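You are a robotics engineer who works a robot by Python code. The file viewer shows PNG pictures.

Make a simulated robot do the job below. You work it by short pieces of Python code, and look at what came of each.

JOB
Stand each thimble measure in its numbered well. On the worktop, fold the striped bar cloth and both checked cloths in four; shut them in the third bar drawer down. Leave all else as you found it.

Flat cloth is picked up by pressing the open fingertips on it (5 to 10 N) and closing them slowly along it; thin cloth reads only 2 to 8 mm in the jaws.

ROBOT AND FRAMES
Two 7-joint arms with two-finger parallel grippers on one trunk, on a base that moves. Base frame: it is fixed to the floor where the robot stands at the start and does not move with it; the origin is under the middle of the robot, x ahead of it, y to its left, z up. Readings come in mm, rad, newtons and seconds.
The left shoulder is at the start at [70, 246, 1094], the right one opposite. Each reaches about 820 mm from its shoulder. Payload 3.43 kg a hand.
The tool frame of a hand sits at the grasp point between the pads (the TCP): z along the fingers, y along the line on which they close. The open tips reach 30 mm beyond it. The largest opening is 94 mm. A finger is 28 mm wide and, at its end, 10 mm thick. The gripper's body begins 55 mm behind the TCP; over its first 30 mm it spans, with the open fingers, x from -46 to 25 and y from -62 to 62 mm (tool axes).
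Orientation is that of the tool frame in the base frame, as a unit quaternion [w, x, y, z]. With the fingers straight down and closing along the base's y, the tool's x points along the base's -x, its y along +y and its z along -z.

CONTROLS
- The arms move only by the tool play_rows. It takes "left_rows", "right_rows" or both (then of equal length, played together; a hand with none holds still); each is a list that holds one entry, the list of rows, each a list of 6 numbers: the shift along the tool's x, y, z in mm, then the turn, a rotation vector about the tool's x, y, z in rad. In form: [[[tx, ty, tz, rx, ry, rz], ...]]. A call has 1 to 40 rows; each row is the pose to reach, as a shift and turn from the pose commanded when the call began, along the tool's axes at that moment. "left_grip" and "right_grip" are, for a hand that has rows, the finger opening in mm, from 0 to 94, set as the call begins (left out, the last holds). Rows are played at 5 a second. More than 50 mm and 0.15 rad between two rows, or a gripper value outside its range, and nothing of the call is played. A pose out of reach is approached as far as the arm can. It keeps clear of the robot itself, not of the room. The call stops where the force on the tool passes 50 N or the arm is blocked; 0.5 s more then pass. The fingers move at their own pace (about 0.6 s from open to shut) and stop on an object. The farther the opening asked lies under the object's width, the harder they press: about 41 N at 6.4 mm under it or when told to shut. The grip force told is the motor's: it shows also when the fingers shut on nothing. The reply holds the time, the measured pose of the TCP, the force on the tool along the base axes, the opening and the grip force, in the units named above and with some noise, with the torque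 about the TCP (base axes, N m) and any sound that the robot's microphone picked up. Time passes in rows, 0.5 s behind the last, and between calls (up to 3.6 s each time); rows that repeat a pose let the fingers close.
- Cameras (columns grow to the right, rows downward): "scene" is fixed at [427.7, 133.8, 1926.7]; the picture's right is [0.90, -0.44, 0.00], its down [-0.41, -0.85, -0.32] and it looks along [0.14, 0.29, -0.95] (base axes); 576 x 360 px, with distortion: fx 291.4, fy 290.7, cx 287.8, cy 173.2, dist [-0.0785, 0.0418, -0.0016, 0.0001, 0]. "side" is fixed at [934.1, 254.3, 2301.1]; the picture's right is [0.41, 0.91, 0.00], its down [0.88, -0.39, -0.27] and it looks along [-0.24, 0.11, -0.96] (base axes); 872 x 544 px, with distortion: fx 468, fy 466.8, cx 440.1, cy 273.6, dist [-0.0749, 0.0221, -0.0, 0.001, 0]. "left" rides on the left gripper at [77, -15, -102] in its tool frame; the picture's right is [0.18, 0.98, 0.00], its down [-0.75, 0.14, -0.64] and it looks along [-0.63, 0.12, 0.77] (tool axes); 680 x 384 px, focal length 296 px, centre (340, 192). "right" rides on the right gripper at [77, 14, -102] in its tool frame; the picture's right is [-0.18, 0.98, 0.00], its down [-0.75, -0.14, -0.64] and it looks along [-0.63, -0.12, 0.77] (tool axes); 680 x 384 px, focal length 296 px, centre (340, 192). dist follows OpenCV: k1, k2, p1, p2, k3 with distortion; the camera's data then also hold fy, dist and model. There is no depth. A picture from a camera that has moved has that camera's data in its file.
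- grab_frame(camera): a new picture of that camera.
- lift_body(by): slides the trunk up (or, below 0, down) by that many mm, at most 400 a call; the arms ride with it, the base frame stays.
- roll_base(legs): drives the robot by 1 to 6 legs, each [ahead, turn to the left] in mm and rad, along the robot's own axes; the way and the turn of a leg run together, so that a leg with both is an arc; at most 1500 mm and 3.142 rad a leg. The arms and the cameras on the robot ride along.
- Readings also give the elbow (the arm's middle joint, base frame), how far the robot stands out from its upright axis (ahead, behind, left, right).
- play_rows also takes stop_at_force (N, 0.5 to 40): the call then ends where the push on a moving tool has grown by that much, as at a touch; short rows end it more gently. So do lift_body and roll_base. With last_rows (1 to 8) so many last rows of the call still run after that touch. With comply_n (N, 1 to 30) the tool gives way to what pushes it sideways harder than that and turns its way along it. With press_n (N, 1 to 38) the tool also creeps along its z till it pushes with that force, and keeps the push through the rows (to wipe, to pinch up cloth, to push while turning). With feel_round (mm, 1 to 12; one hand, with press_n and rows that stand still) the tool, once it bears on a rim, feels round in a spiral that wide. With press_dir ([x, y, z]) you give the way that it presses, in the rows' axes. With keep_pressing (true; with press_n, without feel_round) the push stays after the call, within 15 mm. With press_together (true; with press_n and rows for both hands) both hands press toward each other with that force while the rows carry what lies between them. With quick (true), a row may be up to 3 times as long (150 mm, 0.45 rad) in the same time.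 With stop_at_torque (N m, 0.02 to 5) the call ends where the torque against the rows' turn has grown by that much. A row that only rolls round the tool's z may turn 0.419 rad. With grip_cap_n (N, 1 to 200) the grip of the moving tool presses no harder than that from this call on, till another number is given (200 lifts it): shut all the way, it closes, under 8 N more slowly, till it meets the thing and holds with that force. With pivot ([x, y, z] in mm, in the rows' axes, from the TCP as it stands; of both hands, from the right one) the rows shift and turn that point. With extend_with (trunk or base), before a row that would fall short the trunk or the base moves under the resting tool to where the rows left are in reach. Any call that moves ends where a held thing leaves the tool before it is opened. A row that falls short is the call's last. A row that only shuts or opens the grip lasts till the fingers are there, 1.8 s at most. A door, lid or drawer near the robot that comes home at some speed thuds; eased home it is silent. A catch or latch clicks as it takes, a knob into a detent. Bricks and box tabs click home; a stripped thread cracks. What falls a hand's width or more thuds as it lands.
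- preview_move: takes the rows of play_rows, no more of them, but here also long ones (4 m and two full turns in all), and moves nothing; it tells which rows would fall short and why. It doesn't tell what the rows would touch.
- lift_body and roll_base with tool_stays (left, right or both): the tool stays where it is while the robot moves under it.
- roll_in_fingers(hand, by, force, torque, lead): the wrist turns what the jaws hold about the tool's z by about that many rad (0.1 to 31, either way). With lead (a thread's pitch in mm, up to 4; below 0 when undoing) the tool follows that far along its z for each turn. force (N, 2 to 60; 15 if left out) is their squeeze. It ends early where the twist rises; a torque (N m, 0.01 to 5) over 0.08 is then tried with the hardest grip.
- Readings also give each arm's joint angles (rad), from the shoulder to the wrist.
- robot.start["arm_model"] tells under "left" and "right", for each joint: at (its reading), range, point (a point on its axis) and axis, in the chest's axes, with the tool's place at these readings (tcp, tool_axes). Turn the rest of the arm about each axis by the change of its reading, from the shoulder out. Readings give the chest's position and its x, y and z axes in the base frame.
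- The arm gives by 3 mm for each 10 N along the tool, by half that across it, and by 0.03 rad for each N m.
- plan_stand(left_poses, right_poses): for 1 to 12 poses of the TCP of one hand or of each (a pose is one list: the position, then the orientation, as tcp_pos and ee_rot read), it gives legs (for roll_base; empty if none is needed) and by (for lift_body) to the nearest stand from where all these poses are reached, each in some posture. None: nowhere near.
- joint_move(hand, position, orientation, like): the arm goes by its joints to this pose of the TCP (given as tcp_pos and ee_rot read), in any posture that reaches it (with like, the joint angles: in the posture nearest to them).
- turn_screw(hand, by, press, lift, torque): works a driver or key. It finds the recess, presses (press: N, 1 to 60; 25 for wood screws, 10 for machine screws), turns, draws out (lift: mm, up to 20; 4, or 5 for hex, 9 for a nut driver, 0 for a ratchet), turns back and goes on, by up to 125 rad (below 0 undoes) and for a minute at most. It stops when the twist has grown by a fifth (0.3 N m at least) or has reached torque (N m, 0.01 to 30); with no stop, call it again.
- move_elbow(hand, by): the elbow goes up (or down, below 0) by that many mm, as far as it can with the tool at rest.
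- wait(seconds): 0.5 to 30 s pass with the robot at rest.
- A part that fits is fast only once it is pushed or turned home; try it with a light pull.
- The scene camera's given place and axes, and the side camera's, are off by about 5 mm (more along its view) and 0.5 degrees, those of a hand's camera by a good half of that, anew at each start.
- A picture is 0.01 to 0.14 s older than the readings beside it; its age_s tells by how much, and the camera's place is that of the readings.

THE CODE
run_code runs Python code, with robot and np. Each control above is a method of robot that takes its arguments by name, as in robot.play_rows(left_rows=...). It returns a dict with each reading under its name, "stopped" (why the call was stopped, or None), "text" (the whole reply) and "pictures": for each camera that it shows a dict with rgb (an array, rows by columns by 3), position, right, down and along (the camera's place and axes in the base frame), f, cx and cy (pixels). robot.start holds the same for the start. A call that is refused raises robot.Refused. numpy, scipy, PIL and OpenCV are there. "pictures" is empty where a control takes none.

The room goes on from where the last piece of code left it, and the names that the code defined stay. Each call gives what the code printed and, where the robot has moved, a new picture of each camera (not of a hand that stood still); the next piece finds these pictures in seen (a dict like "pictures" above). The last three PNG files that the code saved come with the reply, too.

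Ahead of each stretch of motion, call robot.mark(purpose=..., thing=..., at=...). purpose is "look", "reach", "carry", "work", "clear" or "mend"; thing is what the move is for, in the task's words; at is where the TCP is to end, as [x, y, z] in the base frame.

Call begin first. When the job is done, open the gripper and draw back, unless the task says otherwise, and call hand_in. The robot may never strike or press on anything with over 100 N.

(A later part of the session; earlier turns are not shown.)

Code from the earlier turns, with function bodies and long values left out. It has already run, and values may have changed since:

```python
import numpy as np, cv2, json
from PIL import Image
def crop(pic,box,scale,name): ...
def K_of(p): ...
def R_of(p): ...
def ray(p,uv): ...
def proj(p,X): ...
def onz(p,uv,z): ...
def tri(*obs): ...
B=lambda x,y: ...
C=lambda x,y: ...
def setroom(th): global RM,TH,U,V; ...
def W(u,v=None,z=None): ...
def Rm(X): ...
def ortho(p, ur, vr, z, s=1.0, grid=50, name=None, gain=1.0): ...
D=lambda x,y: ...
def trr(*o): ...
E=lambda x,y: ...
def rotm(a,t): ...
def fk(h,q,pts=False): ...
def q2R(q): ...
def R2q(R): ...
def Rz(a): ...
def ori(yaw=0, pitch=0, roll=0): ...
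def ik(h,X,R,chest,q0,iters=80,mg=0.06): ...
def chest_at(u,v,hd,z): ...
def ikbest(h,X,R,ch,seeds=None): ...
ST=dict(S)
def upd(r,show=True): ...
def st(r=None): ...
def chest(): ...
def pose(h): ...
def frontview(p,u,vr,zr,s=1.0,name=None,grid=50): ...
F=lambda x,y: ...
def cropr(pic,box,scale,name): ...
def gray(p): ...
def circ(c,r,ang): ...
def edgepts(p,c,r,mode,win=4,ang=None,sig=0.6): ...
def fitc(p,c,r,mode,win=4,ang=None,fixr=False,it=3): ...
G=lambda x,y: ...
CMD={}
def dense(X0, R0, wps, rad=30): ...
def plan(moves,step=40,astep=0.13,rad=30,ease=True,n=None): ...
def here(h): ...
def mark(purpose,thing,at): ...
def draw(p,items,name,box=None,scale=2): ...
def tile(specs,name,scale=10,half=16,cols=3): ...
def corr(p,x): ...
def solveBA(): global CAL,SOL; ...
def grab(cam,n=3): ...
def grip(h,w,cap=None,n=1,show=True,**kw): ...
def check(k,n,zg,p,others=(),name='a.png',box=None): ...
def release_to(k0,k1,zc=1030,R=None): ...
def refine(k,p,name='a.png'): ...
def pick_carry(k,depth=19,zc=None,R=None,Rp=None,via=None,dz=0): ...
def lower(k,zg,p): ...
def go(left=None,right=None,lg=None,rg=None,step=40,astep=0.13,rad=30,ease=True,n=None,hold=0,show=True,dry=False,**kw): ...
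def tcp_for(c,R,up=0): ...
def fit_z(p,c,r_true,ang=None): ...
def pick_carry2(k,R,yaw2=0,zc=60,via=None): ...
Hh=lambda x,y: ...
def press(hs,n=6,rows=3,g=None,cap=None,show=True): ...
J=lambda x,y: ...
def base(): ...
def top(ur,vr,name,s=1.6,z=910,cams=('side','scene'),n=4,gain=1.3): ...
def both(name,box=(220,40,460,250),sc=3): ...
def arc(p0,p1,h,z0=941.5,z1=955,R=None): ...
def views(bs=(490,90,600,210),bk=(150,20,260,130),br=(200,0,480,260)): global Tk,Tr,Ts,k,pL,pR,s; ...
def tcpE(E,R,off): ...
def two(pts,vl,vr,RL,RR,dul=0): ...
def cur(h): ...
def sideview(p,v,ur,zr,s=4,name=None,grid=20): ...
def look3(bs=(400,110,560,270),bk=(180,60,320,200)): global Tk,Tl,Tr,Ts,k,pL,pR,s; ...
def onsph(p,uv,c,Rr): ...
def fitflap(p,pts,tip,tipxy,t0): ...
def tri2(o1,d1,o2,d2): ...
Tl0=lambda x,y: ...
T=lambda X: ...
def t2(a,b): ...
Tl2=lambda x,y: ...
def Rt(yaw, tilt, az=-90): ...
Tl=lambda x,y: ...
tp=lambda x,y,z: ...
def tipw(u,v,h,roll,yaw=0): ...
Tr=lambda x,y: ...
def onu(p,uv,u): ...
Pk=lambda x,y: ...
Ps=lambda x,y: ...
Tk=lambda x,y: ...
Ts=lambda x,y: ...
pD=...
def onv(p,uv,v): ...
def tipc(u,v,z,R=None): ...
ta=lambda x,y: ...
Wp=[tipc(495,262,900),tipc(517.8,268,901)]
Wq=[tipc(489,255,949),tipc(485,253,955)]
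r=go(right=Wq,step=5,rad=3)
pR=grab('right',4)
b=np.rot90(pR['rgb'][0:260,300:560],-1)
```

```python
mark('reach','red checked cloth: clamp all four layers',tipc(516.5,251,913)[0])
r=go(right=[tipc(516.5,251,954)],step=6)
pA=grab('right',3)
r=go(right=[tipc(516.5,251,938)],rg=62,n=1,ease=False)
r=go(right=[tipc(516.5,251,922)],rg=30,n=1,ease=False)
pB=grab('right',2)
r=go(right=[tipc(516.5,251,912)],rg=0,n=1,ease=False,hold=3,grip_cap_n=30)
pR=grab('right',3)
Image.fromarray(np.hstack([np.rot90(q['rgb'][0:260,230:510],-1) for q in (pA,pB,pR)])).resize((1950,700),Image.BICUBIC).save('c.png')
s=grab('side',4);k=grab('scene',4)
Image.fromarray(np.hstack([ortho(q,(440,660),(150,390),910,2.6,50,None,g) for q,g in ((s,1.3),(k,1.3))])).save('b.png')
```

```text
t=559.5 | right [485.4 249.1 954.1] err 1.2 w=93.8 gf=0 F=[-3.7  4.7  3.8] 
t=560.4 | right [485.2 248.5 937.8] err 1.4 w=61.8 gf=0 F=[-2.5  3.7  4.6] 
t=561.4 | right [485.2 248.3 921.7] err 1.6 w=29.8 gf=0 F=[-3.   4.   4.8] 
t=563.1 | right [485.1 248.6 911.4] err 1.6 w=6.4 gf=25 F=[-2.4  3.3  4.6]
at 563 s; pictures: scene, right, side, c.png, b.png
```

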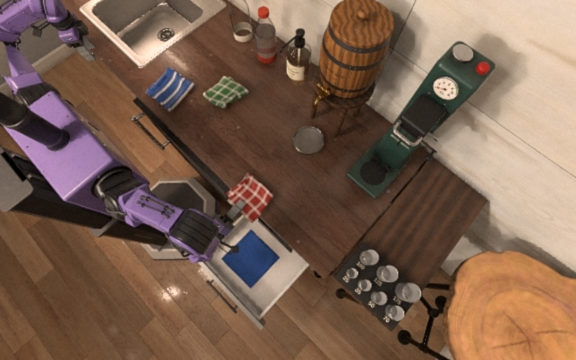

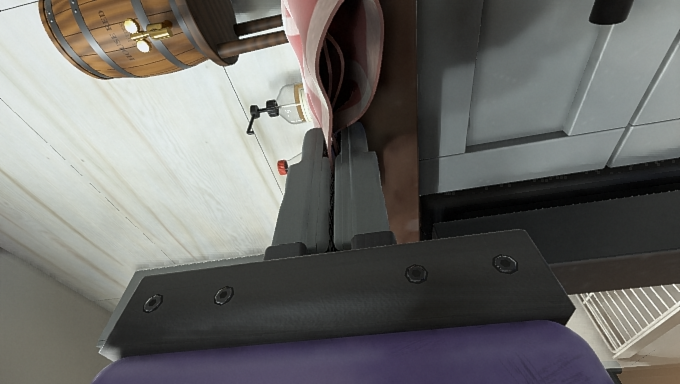

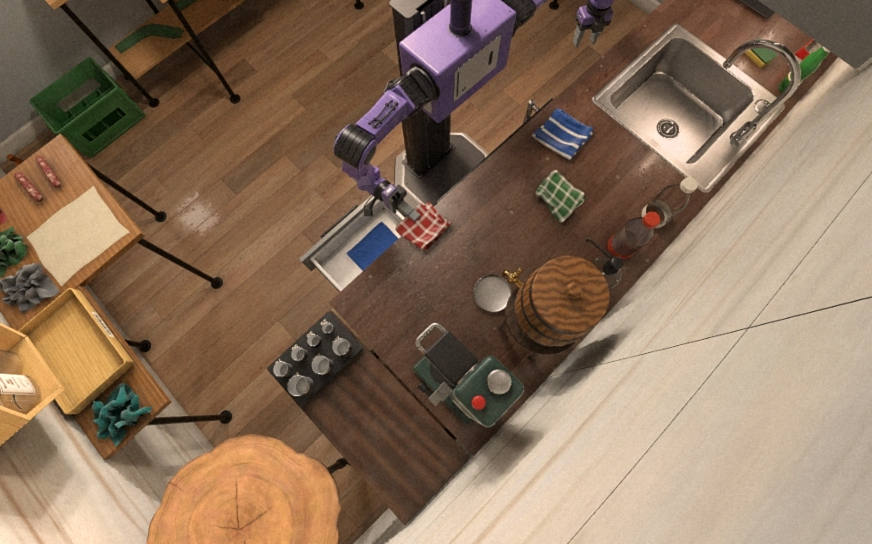

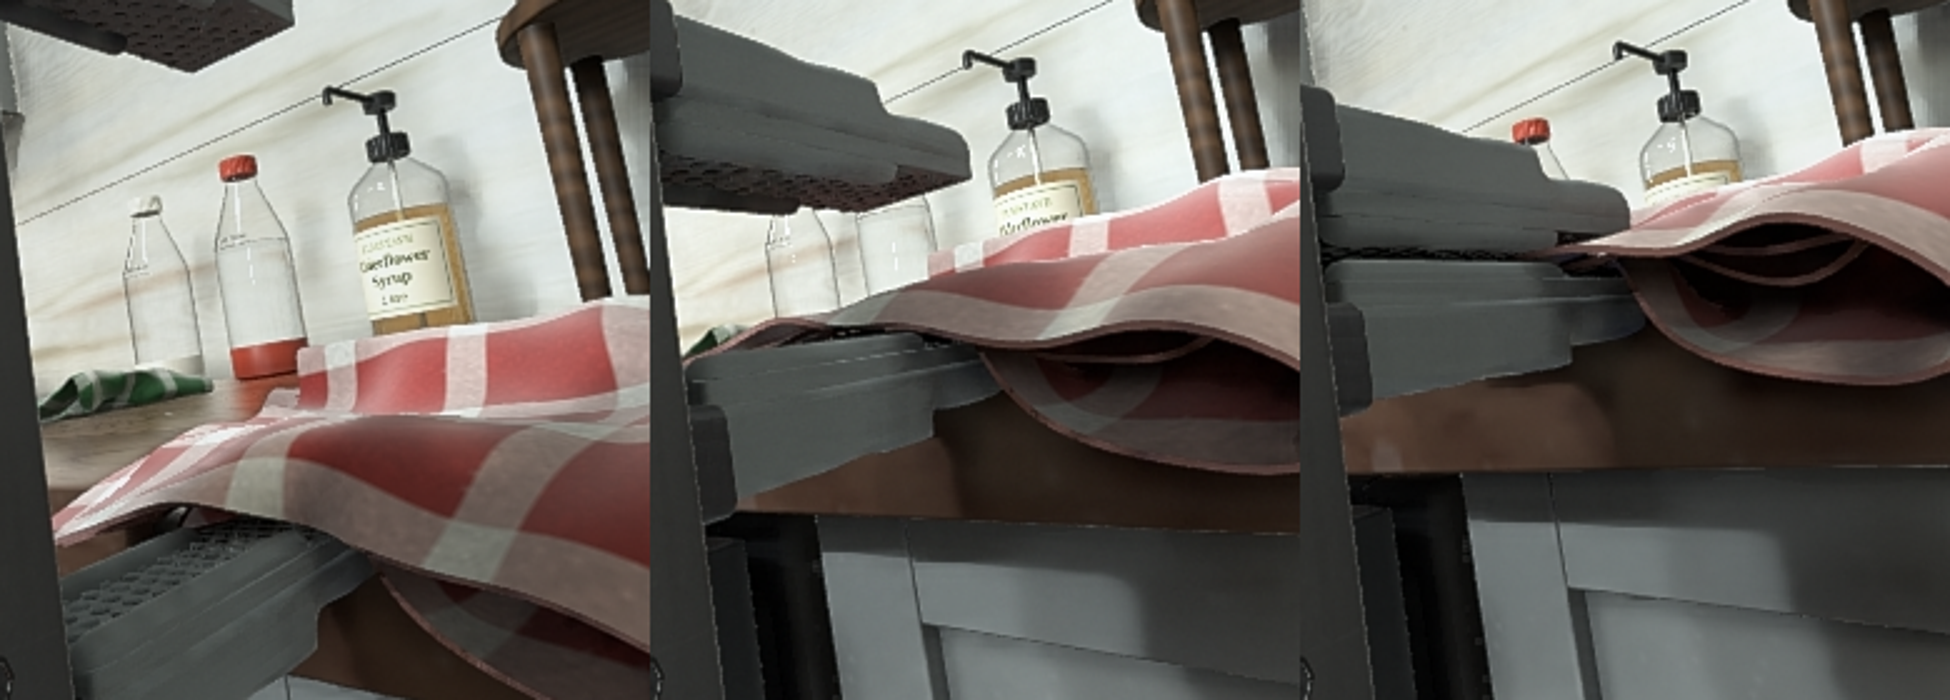

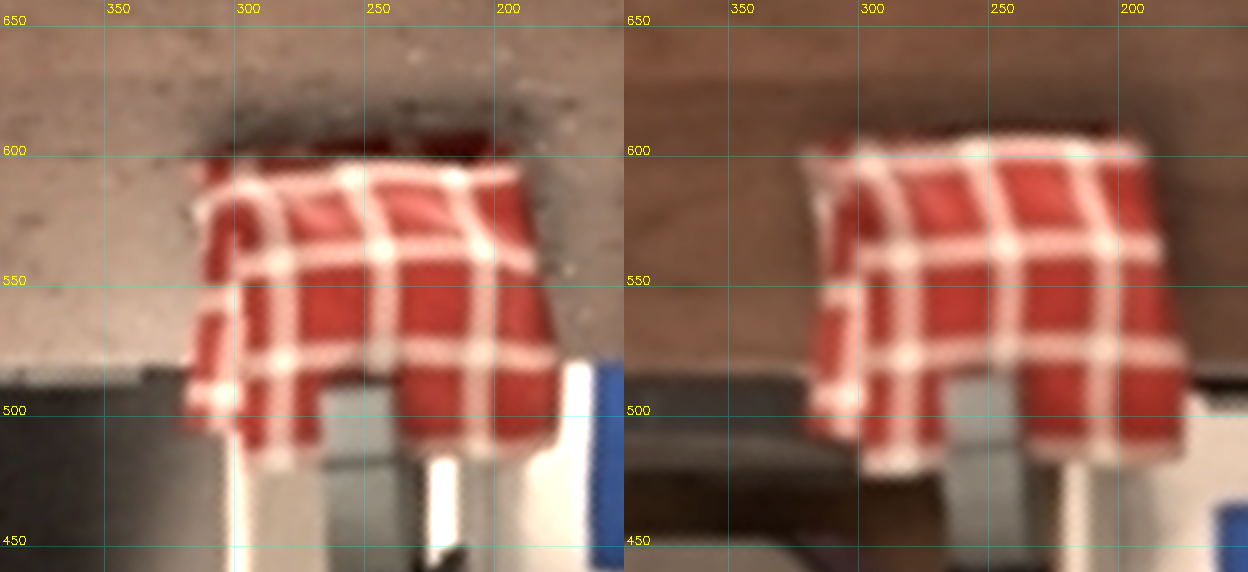

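```python
Wp=[tipc(515,250,935,ori(94,0,-84)),tipc(535,235,985,ori(94,0,-65)),tipc(555,215,1035,ori(90,0,-45))]
r=go(right=Wp,dry=True,step=14)
if 'every row' in r['text']:
    mark('carry','red checked cloth: into the third drawer',(440,60,510))
    r=go(right=Wp,step=14)
    look3(bs=(370,170,480,280),bk=(200,140,310,240));st()
```

```text
right hand would fall short: row 4, 5, 6, 7, 8, 9, 10, 11, 12, 13 (row 4: joint 4 at its end (1 is at the shoulder); short by 6.0 mm and 0.035 rad; another posture of the arm reaches the last pose; with extend_with the robot looks for a place from which the rows are in reach)
at 563 s; pictures: scene, side
```

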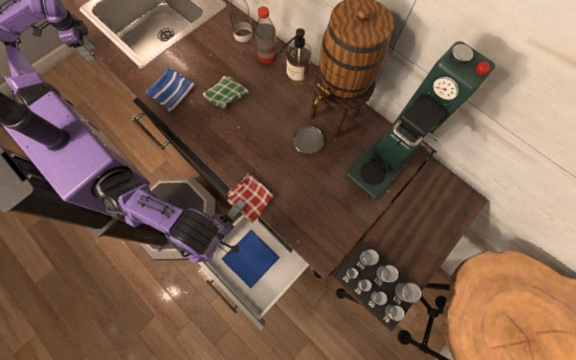

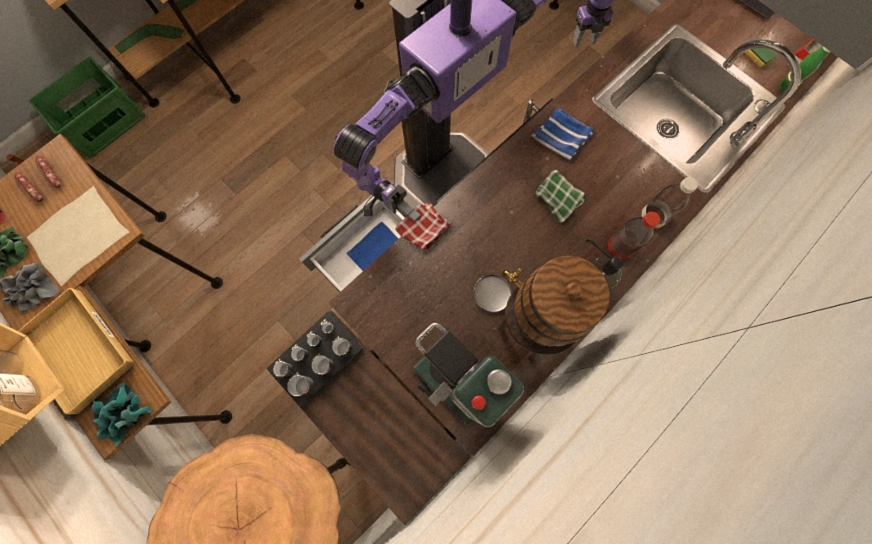

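```python
Wp=[tipc(515,236,935,ori(98,0,-89)),tipc(528,200,978,ori(101,0,-80)),tipc(550,150,1035,ori(95,0,-52))]
r=go(right=Wp,dry=True,step=14)
if 'every row' in r['text']:
    mark('carry','red checked cloth: into the third drawer',(390,12,515))
    r=go(right=Wp,step=14)
    look3(bs=(350,190,460,300),bk=(220,160,330,260));st()
```

```text
every row is in reach
t=566.3 | right [ 527.5  148.  1052.5] err 1.4 w=6.4 gf=24 F=[0.3 2.1 2. ] 
t=566.3 stop=None
 left room [ 499.9 1009.1 1115.6] w=45.8 gf=0 F=[-0.  -0.9  0.2] q=[ 2.71  1.54  1.12  2.32  0.16 -2.75  1.57]
 right room [ 527.5  148.  1052.5] w=6.4 gf=24 F=[0.3 2.1 2. ] q=[ 2.09 -0.03 -1.55  2.23 -2.14  2.33 -1.52]
at 567 s; pictures: scene, right, side, a.png, b.png, c.png
```

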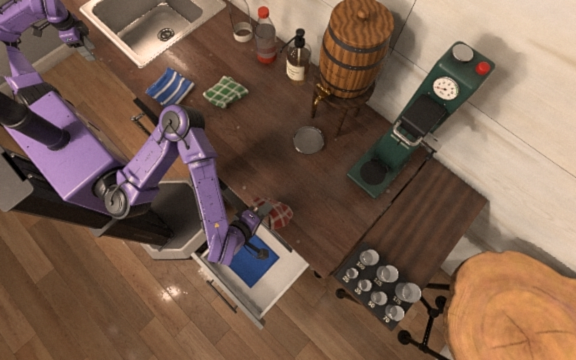

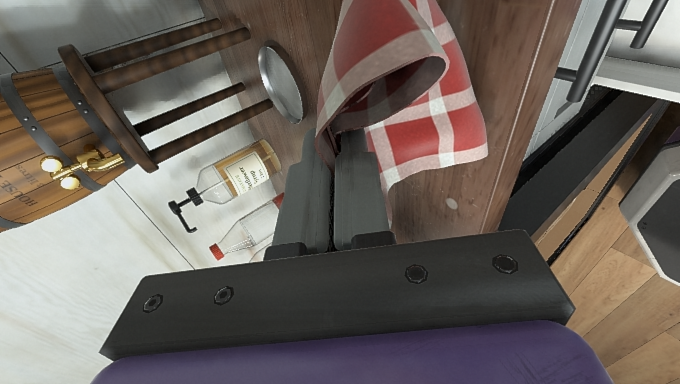

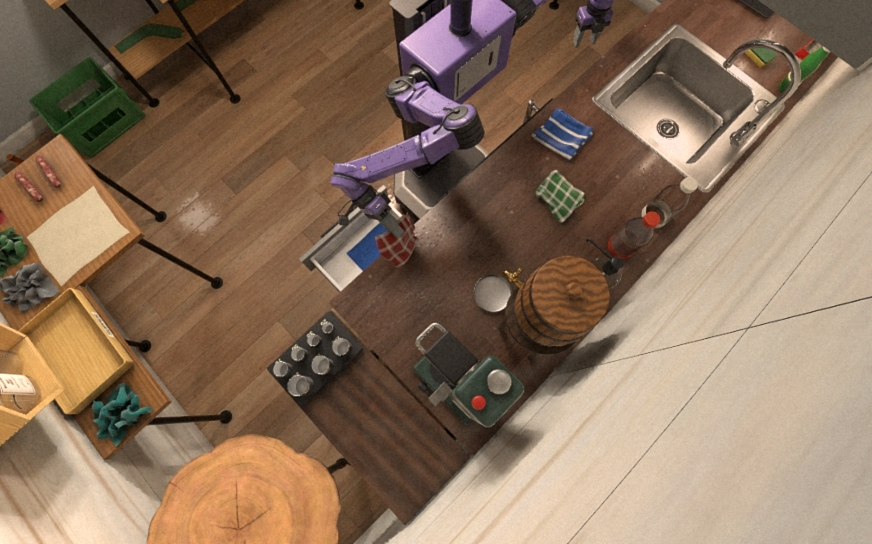

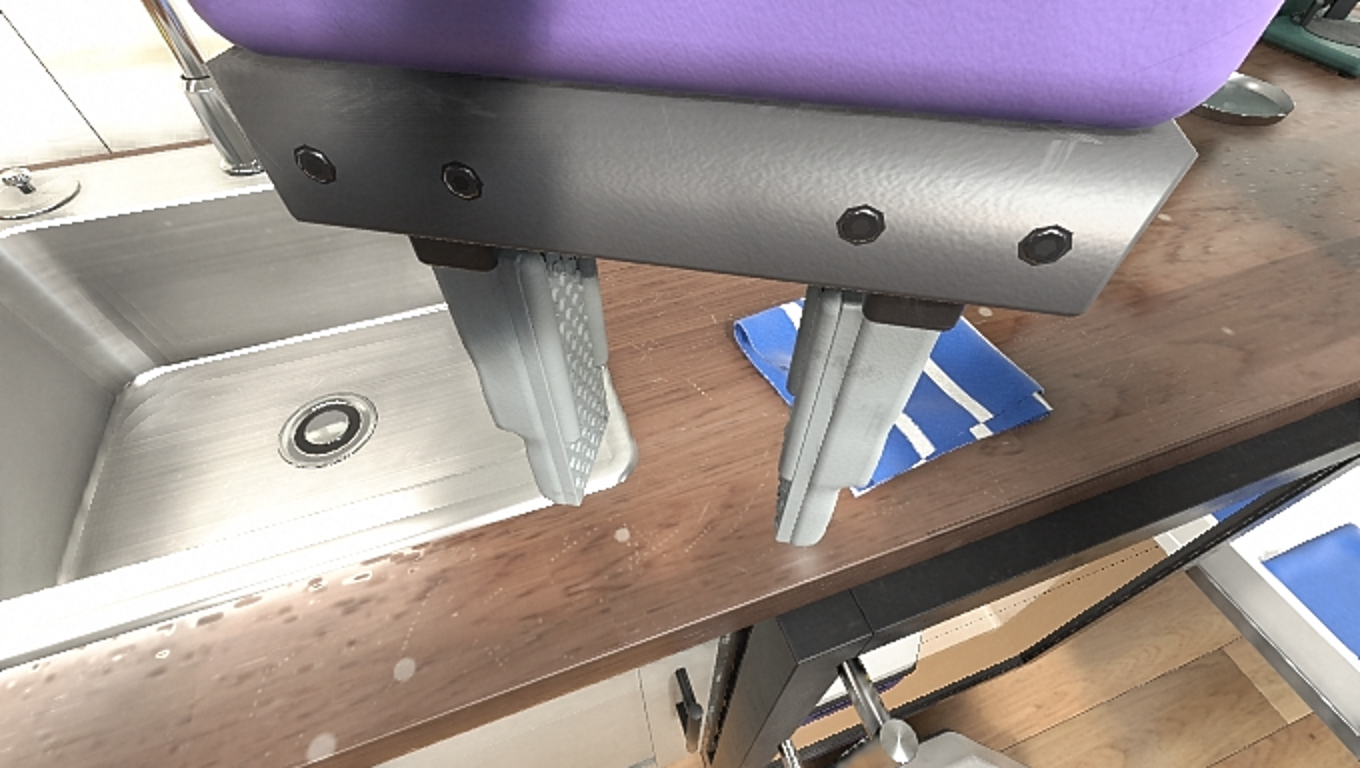

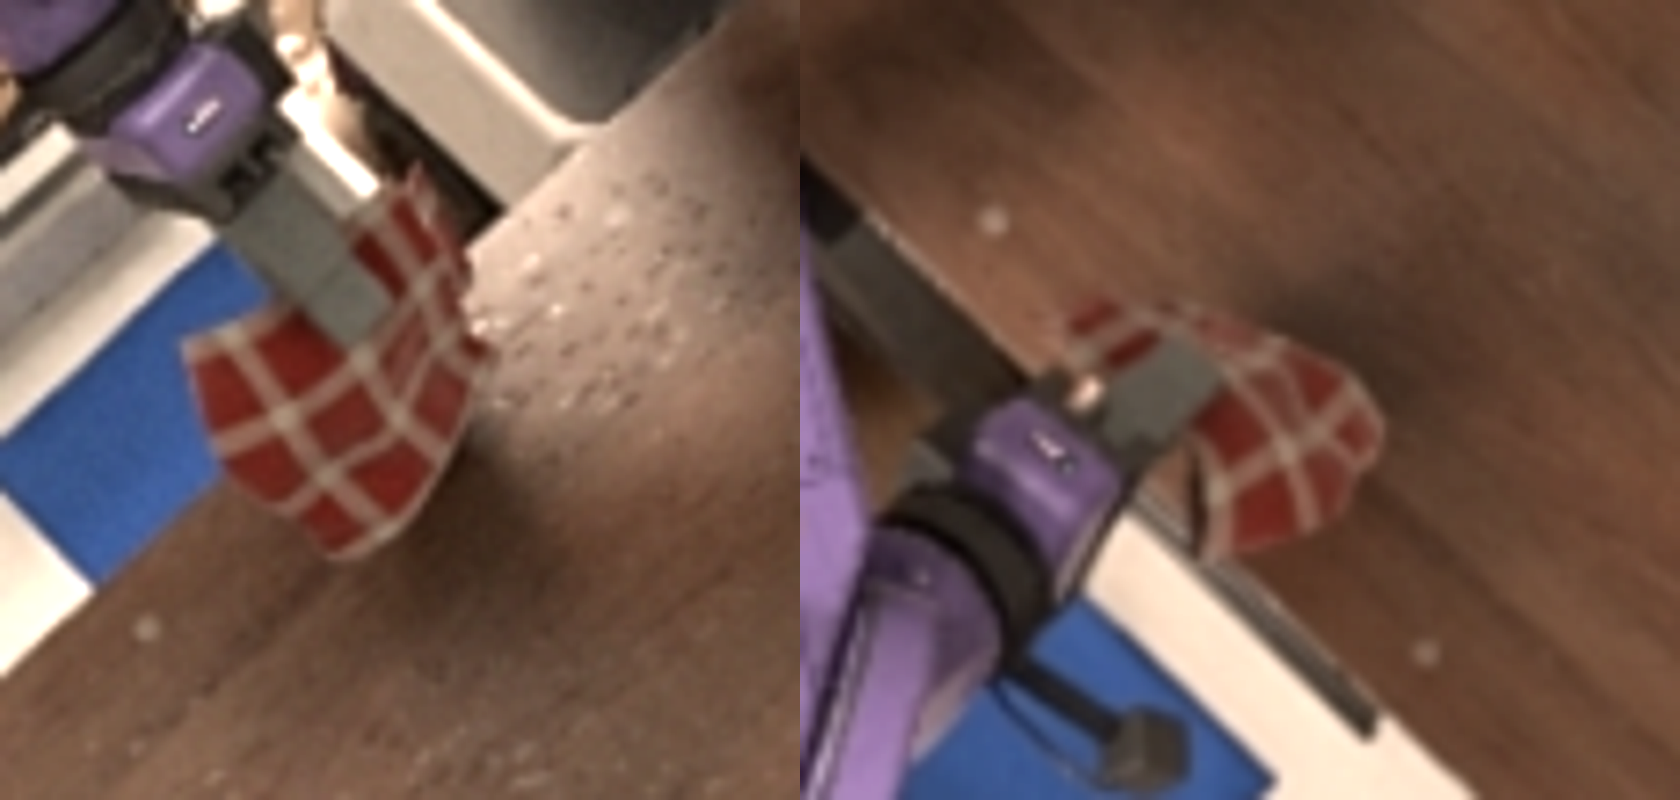

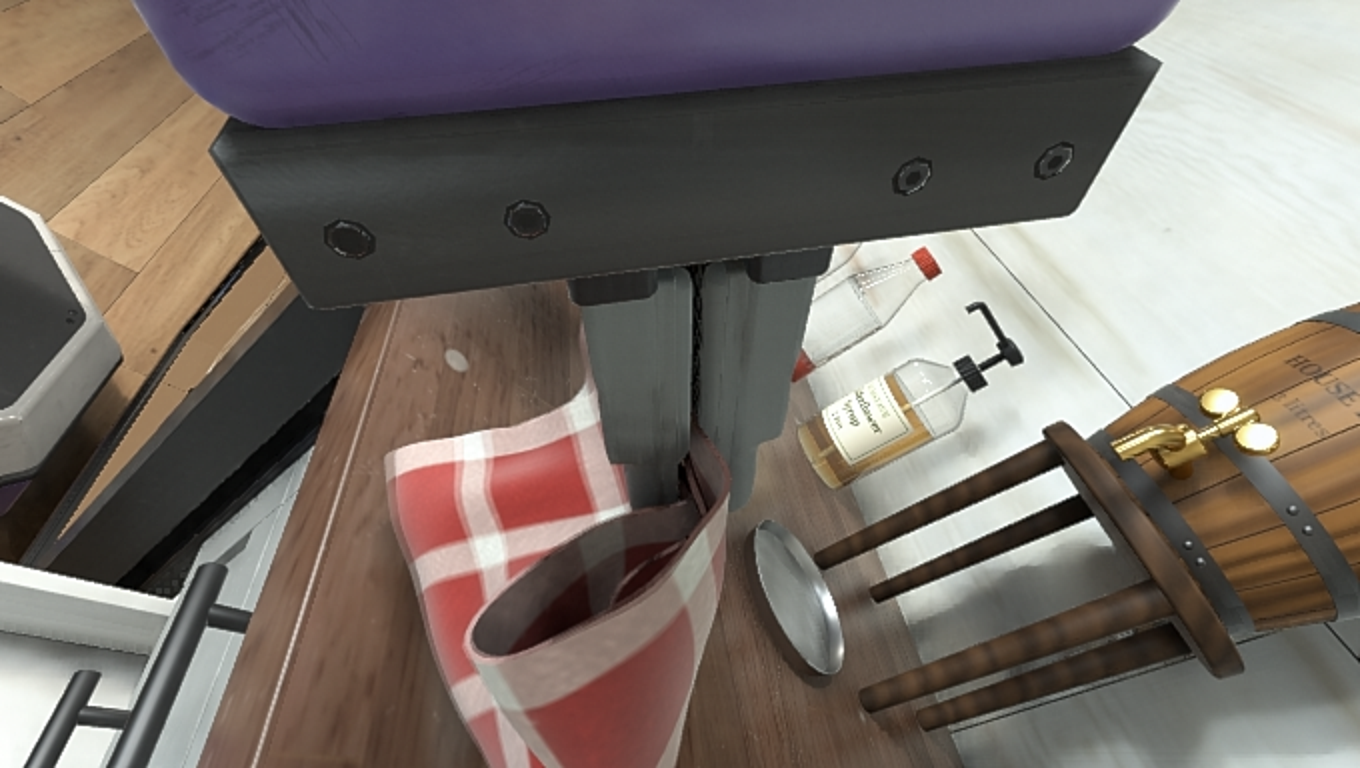

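```python
print('elbow',Rm(ST['right_elbow']))
print('low free corner',trr((pR,Tr(387,455)),(s,Ts(492,350))))
print('low spine',trr((s,Ts(345,560)),(k,Tk(1345,485))), 'top spine',trr((s,Ts(183,345)),(k,Tk(1205,550)),(pR,Tr(470,650))))
def simpath(h,Wp,ch,q0=None,step=30):
    rows,ab=plan({h:Wp},step,0.13,30,True,None)
    q=np.array(ST[h+'_joint angles']) if q0 is None else q0
    for i,(X,R) in enumerate(ab[h]):
        q,e,P=ik(h,X,R,ch,q,40,0.05)
        if i%3==0 or i==len(ab[h])-1: print(Rm(X),'e%.0f'%e,'elbow',Rm(P[3]),'wrist',Rm(P[5]),np.round(q,2))
ch=chest_at(202,689,0,1118)
Wp=[tipc(450,100,1030,ori(92,0,-45)),tipc(420,40,850,ori(90,0,-40)),tipc(470,15,690,ori(90,0,-35))]
simpath('right',Wp,ch)
```

```text
elbow [ 526.4  422.8 1260. ]
low free corner (array([546.7, 220.7, 891.8]), [12.9, 12.9])
low spine (array([579.6,  96.1, 888. ]), [3.0, 3.0]) top spine (array([ 505.3,   98.8, 1020.4]), [2.9, 2.2, 2.5])
[ 513.6  141.5 1053.2] e0 elbow [ 521.2  412.9 1265. ] wrist [ 366.3  129.7 1172.6] [ 2.1  -0.   -1.57  2.23 -2.17  2.32 -1.54]
[ 437.8  102.6 1046.9] e0 elbow [ 495.3  352.2 1281. ] wrist [ 302.    97.1 1179.6] [ 2.19  0.21 -1.67  2.15 -2.33  2.26 -1.62]
[416.2  72.8 971.5] e0 elbow [ 497.   300.8 1235.9] wrist [ 287.3   70.2 1111. ] [ 2.06  0.41 -1.53  2.07 -2.16  2.17 -1.67]
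[404.   46.1 890.7] e0 elbow [ 491.1  262.3 1181.9] wrist [ 280.7   45.6 1035.2] [ 1.88  0.57 -1.34  1.93 -1.95  2.06 -1.65]
[421.8  29.9 808.9] e0 elbow [ 490.8  251.3 1129.5] wrist [304.9  29.9 958.7] [ 1.68  0.63 -1.11  1.76 -1.72  1.88 -1.53]
[448.4  17.1 728. ] e0 elbow [ 483.9  247.  1079.8] wrist [338.3  17.2 882.9] [ 1.48  0.66 -0.89  1.54 -1.53  1.66 -1.37]
[452.8  15.  714.6] e0 elbow [ 481.4  246.2 1071.2] wrist [343.9  15.  870.3] [ 1.44  0.67 -0.86  1.49 -1.5   1.62 -1.34]
at 567 s; pictures: none, as the robot has not moved
```

```python
Wp=[tipc(455,105,1035,ori(92,0,-45)),tipc(420,45,900,ori(90,0,-40)),tipc(430,20,800,ori(90,0,-36))]
r=go(right=Wp,dry=True,step=28)
if 'every row' in r['text']:
    r=go(right=Wp,step=28);print('elbow',Rm(ST['right_elbow']))
    r=robot.lift_body(by=-60);upd(r,False);CMD.clear();print(r['stopped'],'elbow',Rm(ST['right_elbow']),Rm(ST['left_elbow']),ST['chest position'])
    look3(bs=(300,190,420,310),bk=(200,190,330,320));st()
```

```text
every row is in reach
t=570.3 | right [411.9  19.8 823.9] err 0.6 w=6.4 gf=25 F=[0.  2.  1.2] 
elbow [ 490.1  249.5 1132. ]
None elbow [ 491.4  250.1 1072. ] [ 298.8 1224.1 1085. ] [-52.4, 716.4, 1059.1]
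t=571.6 stop=None
 left room [ 500.1 1009.1 1056.1] w=45.8 gf=0 F=[ 0.4 -0.6  0.5] q=[ 2.64  1.54  1.19  2.33  0.15 -2.74  1.57]
 right room [412.5  19.9 764.1] w=6.4 gf=25 F=[-0.1  2.   1.8] q=[ 1.68  0.63 -1.17  1.75 -1.77  1.91 -1.51]
at 572 s; pictures: scene, right, left, side, a.png, b.png, c.png
```

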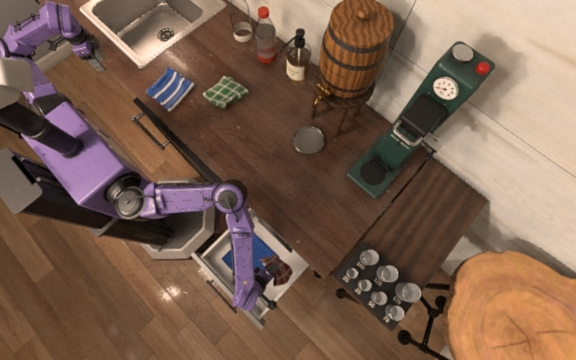

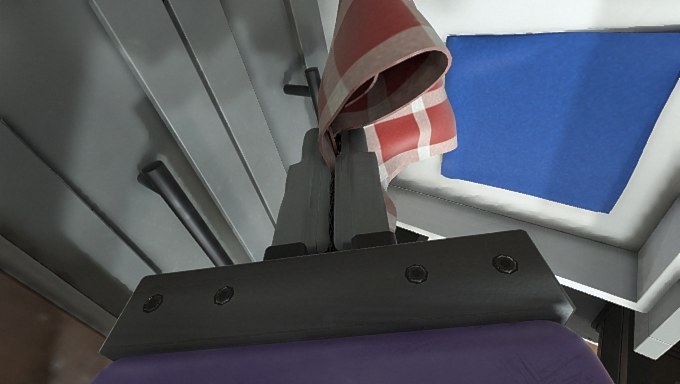

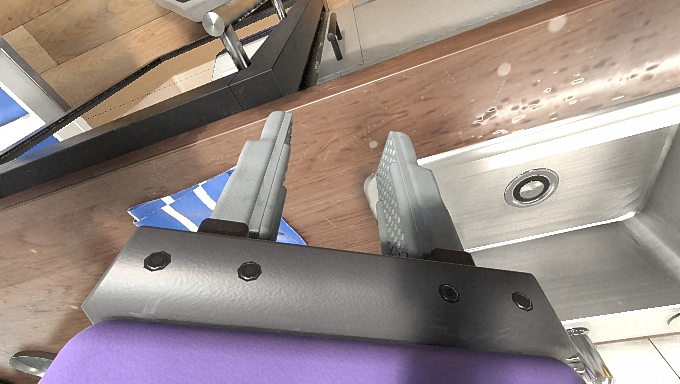

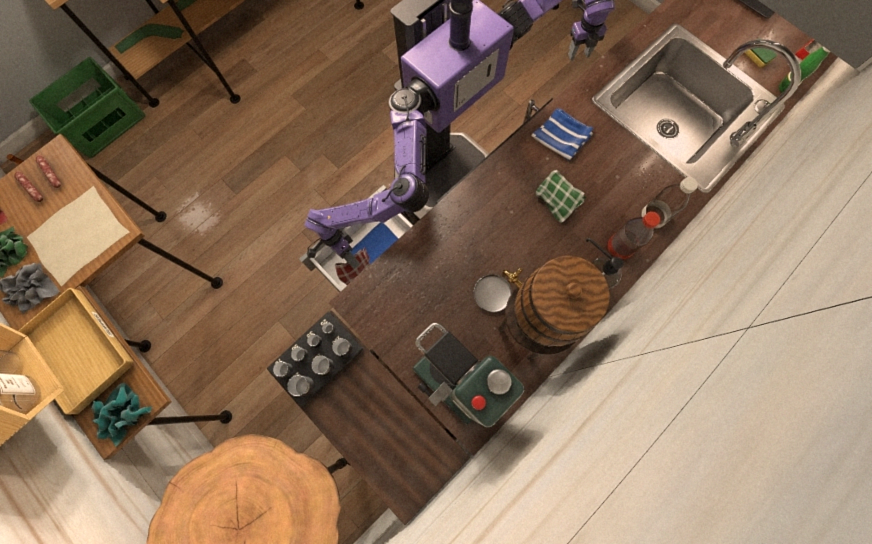

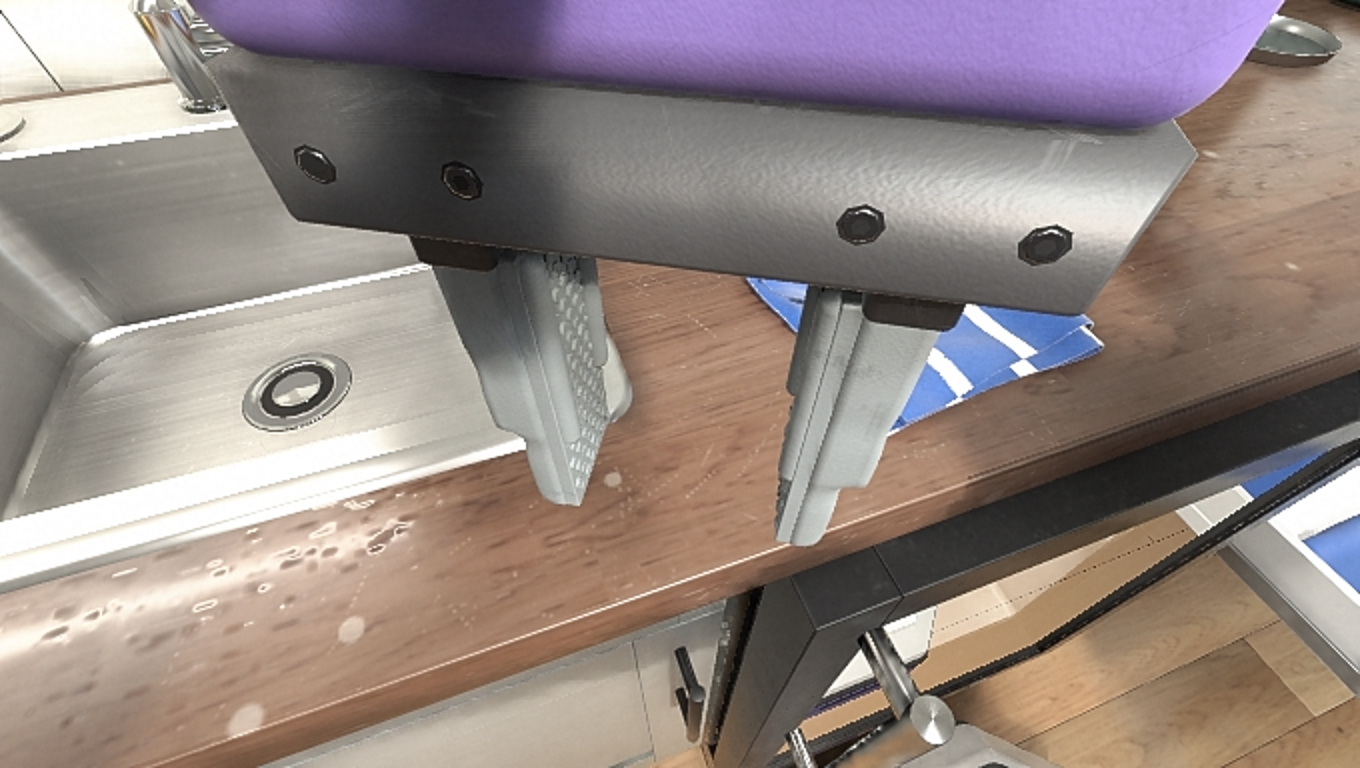

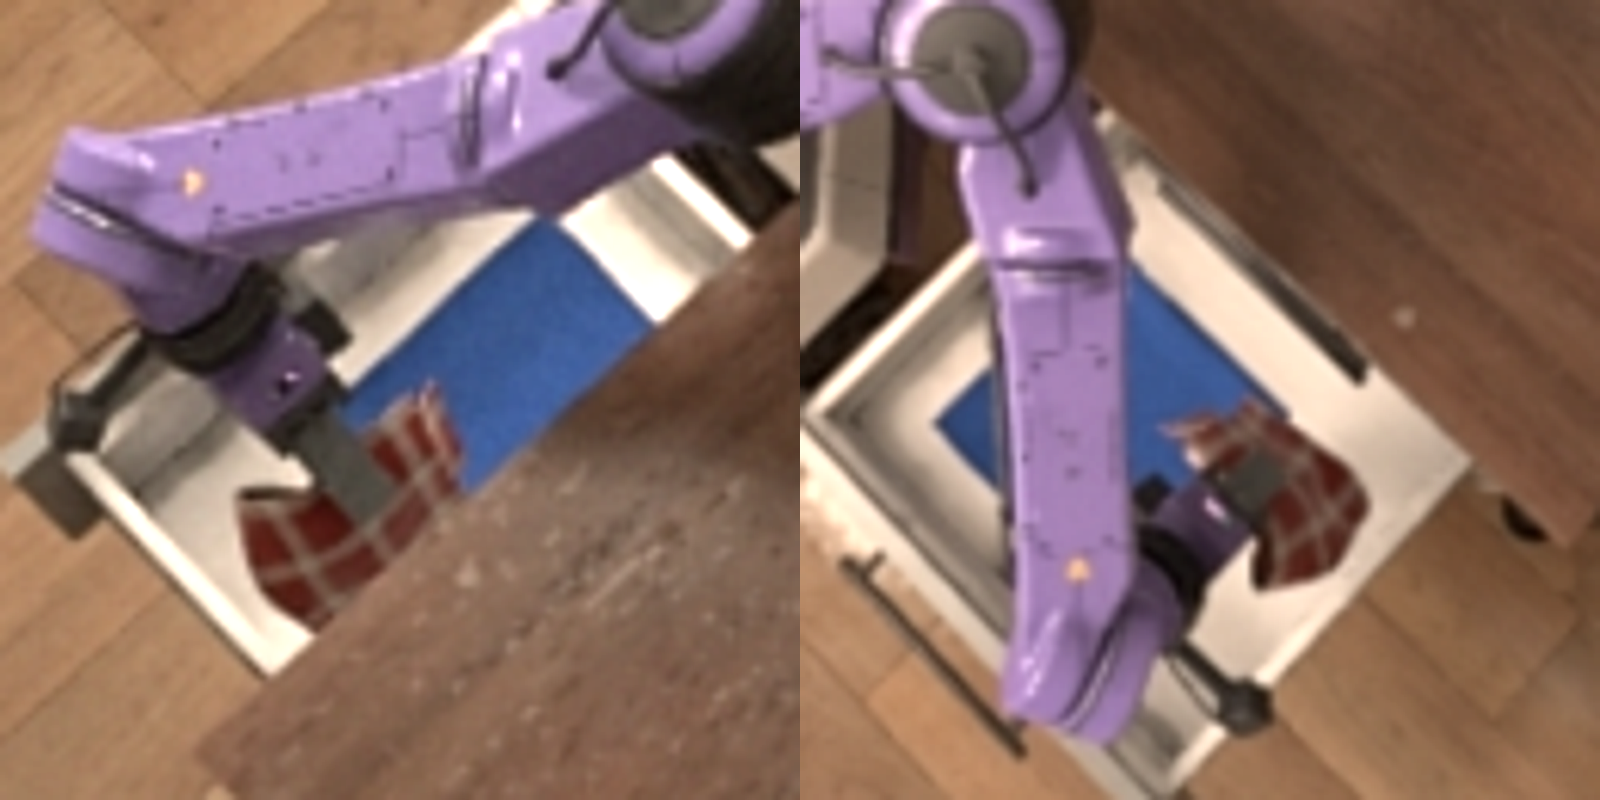

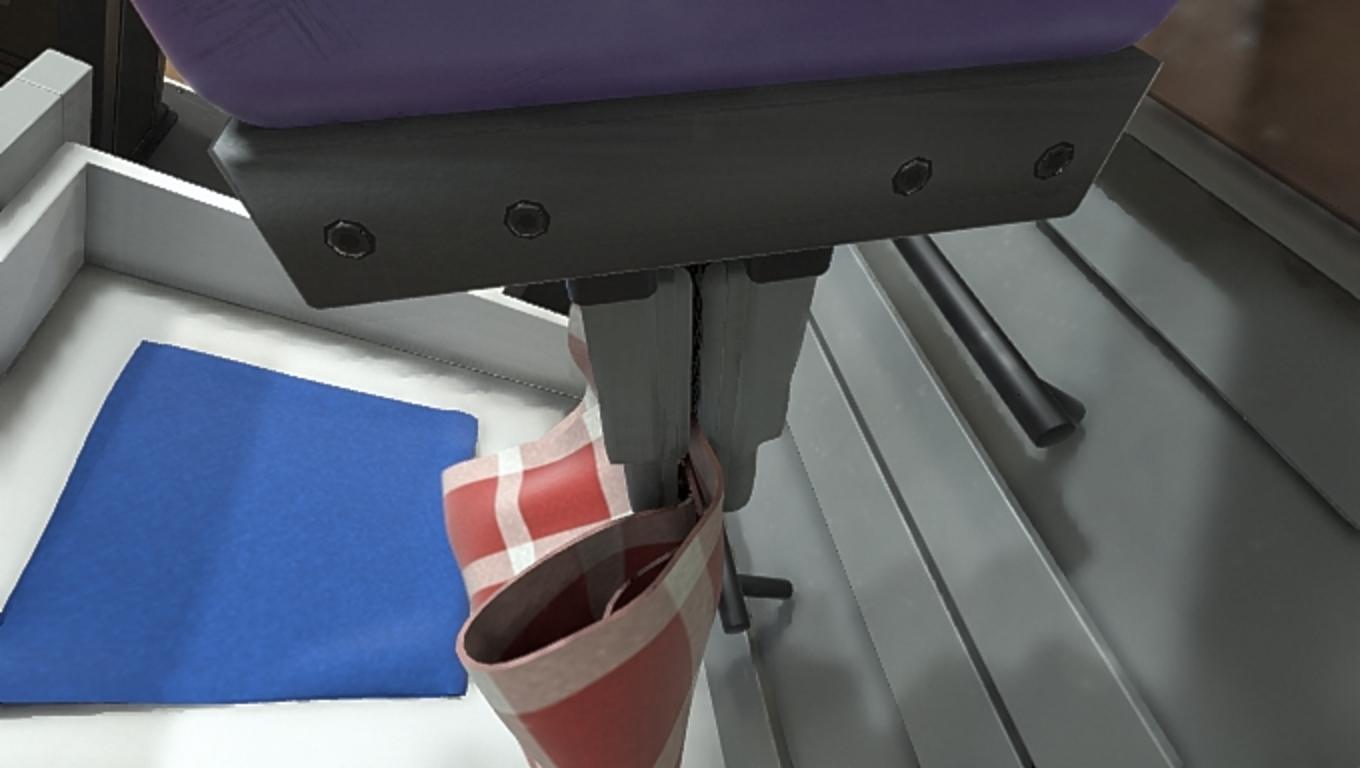

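```python
print('blue BL',trr((pR,Tr(476,416)),(pD,Tr(634,574))))
for z in (470,474,478): print(z,'blue',[Rm(onz(pR,Tr(*q),z)) for q in ((143,341),(476,416),(466,694))],'floor FL',Rm(onz(pR,Tr(84,263),z)),Rm(onz(pR,Tr(575,398),z)))
print('wall top',onv(pR,Tr(87,163),296))
print('hang low free',trr((pR,Tr(443,470)),(k,Tk(1255,400))))
print('spine top',trr((pR,Tr(460,650)),(k,Tk(1260,590)),(s,Ts(236,492))))
ch=chest_at(202,689,0,1059)
Wp=[tipc(470,14,640,ori(90,0,-35)),tipc(492,12,590,ori(90,0,-35)),tipc(470,12,565,ori(90,0,-35)),tipc(430,12,525,ori(90,0,-38)),tipc(395,12,492,ori(90,0,-40))]
simpath('right',Wp,ch,step=16)
```

```text
blue BL (array([473. , 243.8, 476.8]), [0.7, 0.7])
470 blue [array([272.1, 246.2, 470. ]), array([475.2, 248.5, 470. ]), array([475.5,  46. , 470. ])] floor FL [229.2 295.8 470. ] [566.7 296.5 470. ]
474 blue [array([272.9, 242.9, 474. ]), array([473.7, 245.1, 474. ]), array([474.1,  44.9, 474. ])] floor FL [230.4 291.9 474. ] [564.3 292.6 474. ]
478 blue [array([273.6, 239.5, 478. ]), array([472.2, 241.8, 478. ]), array([472.6,  43.7, 478. ])] floor FL [231.7 288.  478. ] [561.8 288.7 478. ]
wall top [229.1 296.  545.5]
hang low free (array([434.2,  77.4, 618.9]), [29.9, 29.9])
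spine top (array([377.7, -26.3, 737.4]), [3.1, 1.7, 1.5])
[415.4  19.5 756.8] e0 elbow [ 490.3  250.5 1067.7] wrist [304.   19.5 910.7] [ 1.67  0.63 -1.14  1.74 -1.74  1.89 -1.5 ]
[433.2  16.9 713.1] e0 elbow [ 489.3  249.8 1043.4] wrist [322.9  16.9 867.8] [ 1.57  0.64 -1.02  1.64 -1.62  1.78 -1.43]
[451.   14.4 669.4] e0 elbow [ 485.1  248.8 1018.3] wrist [342.1  14.4 825.1] [ 1.47  0.65 -0.9   1.53 -1.52  1.66 -1.35]
[469.5  12.5 625.9] e0 elbow [476.7 247.2 991.8] wrist [360.6  12.5 781.6] [ 1.35  0.67 -0.78  1.38 -1.43  1.55 -1.27]
[449.2  12.  586.2] e0 elbow [454.4 237.2 963.3] wrist [340.3  12.  741.9] [ 1.2   0.72 -0.65  1.26 -1.39  1.51 -1.29]
[415.7  12.  552.9] e0 elbow [419.  225.4 933.2] wrist [299.4  12.  703.2] [ 1.    0.8  -0.47  1.13 -1.35  1.54 -1.36]
[381.5  12.  520.4] e0 elbow [377.7 223.1 899.9] wrist [260.2  12.1 666.7] [ 0.74  0.83 -0.29  0.95 -1.3   1.56 -1.38]
[375.7  12.  515. ] e0 elbow [369.6 223.7 894. ] wrist [253.6  12.  660.6] [ 0.68  0.83 -0.26  0.91 -1.29  1.57 -1.38]
at 572 s; pictures: none, as the robot has not moved
```

```python
print('tips',Rm(pose('right')[0]+30*pose('right')[1][:,2]),[onv(pR,Tr(443,470),v) for v in (50,60,70,80)])
r=robot.move_elbow(hand='right',by=70);upd(r,False);CMD.clear();print(r['stopped'],'elbow',Rm(ST['right_elbow']))
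Wp=[tipc(462,14,660,ori(90,0,-35)),tipc(490,10,602,ori(90,0,-35))]
simpath('right',Wp+[tipc(470,12,565,ori(90,0,-35)),tipc(430,12,525,ori(90,0,-38))],ch,step=16)
r=go(right=Wp,step=16,stop_at_force=None) if False else go(right=Wp,step=16)
print('elbow',Rm(ST['right_elbow']))
pR=grab('right',4);k=grab('scene',6)
Image.fromarray(np.ascontiguousarray(pR['rgb'][::-1,::-1])).resize((1360,768),Image.BICUBIC).save('c.png');crop(k,(240,230,320,310),10,'a.png')
```

```text
tips [430.1  19.9 739.8] [array([389.4,  50. , 678.1]), array([393.9,  60. , 663.6]), array([398.3,  70. , 649.1]), array([402.7,  80. , 634.5])]
None elbow [ 450.   225.1 1137. ]
[415.   19.3 756.5] e0 elbow [ 448.4  223.7 1134.1] wrist [303.6  19.4 910.4] [ 2.03  0.76 -1.15  1.74 -1.85  1.54 -1.42]
[432.7  16.1 713.8] e0 elbow [ 445.5  214.7 1110.2] wrist [322.7  16.2 868.8] [ 1.95  0.81 -1.01  1.64 -1.77  1.42 -1.38]
[451.3  13.1 671.5] e0 elbow [ 439.7  206.1 1084.1] wrist [342.3  13.1 827.1] [ 1.84  0.88 -0.84  1.53 -1.71  1.31 -1.33]
[468.   10.6 628.7] e0 elbow [ 430.1  198.4 1053.6] wrist [359.1  10.7 784.4] [ 1.69  0.94 -0.64  1.38 -1.68  1.2  -1.28]
[449.2  11.8 587.4] e0 elbow [ 407.7  188.1 1020.7] wrist [340.1  11.9 743. ] [ 1.49  1.03 -0.43  1.27 -1.68  1.16 -1.31]
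[417.   12.  554.1] e0 elbow [377.2 181.8 984.2] wrist [301.1  12.1 704.7] [ 1.18  1.11 -0.15  1.14 -1.68  1.22 -1.37]
[411.5  12.  548.6] e0 elbow [373.3 182.5 976.8] wrist [294.6  12.  698.4] [ 1.12  1.1  -0.11  1.11 -1.67  1.24 -1.38]
t=576.1 | right [472.1  10.6 626.4] err 0.9 w=6.4 gf=24 F=[-0.1  2.   1.7] 
elbow [ 432.5  198.5 1052. ]
at 576 s; pictures: scene, right, side, c.png, a.png
```

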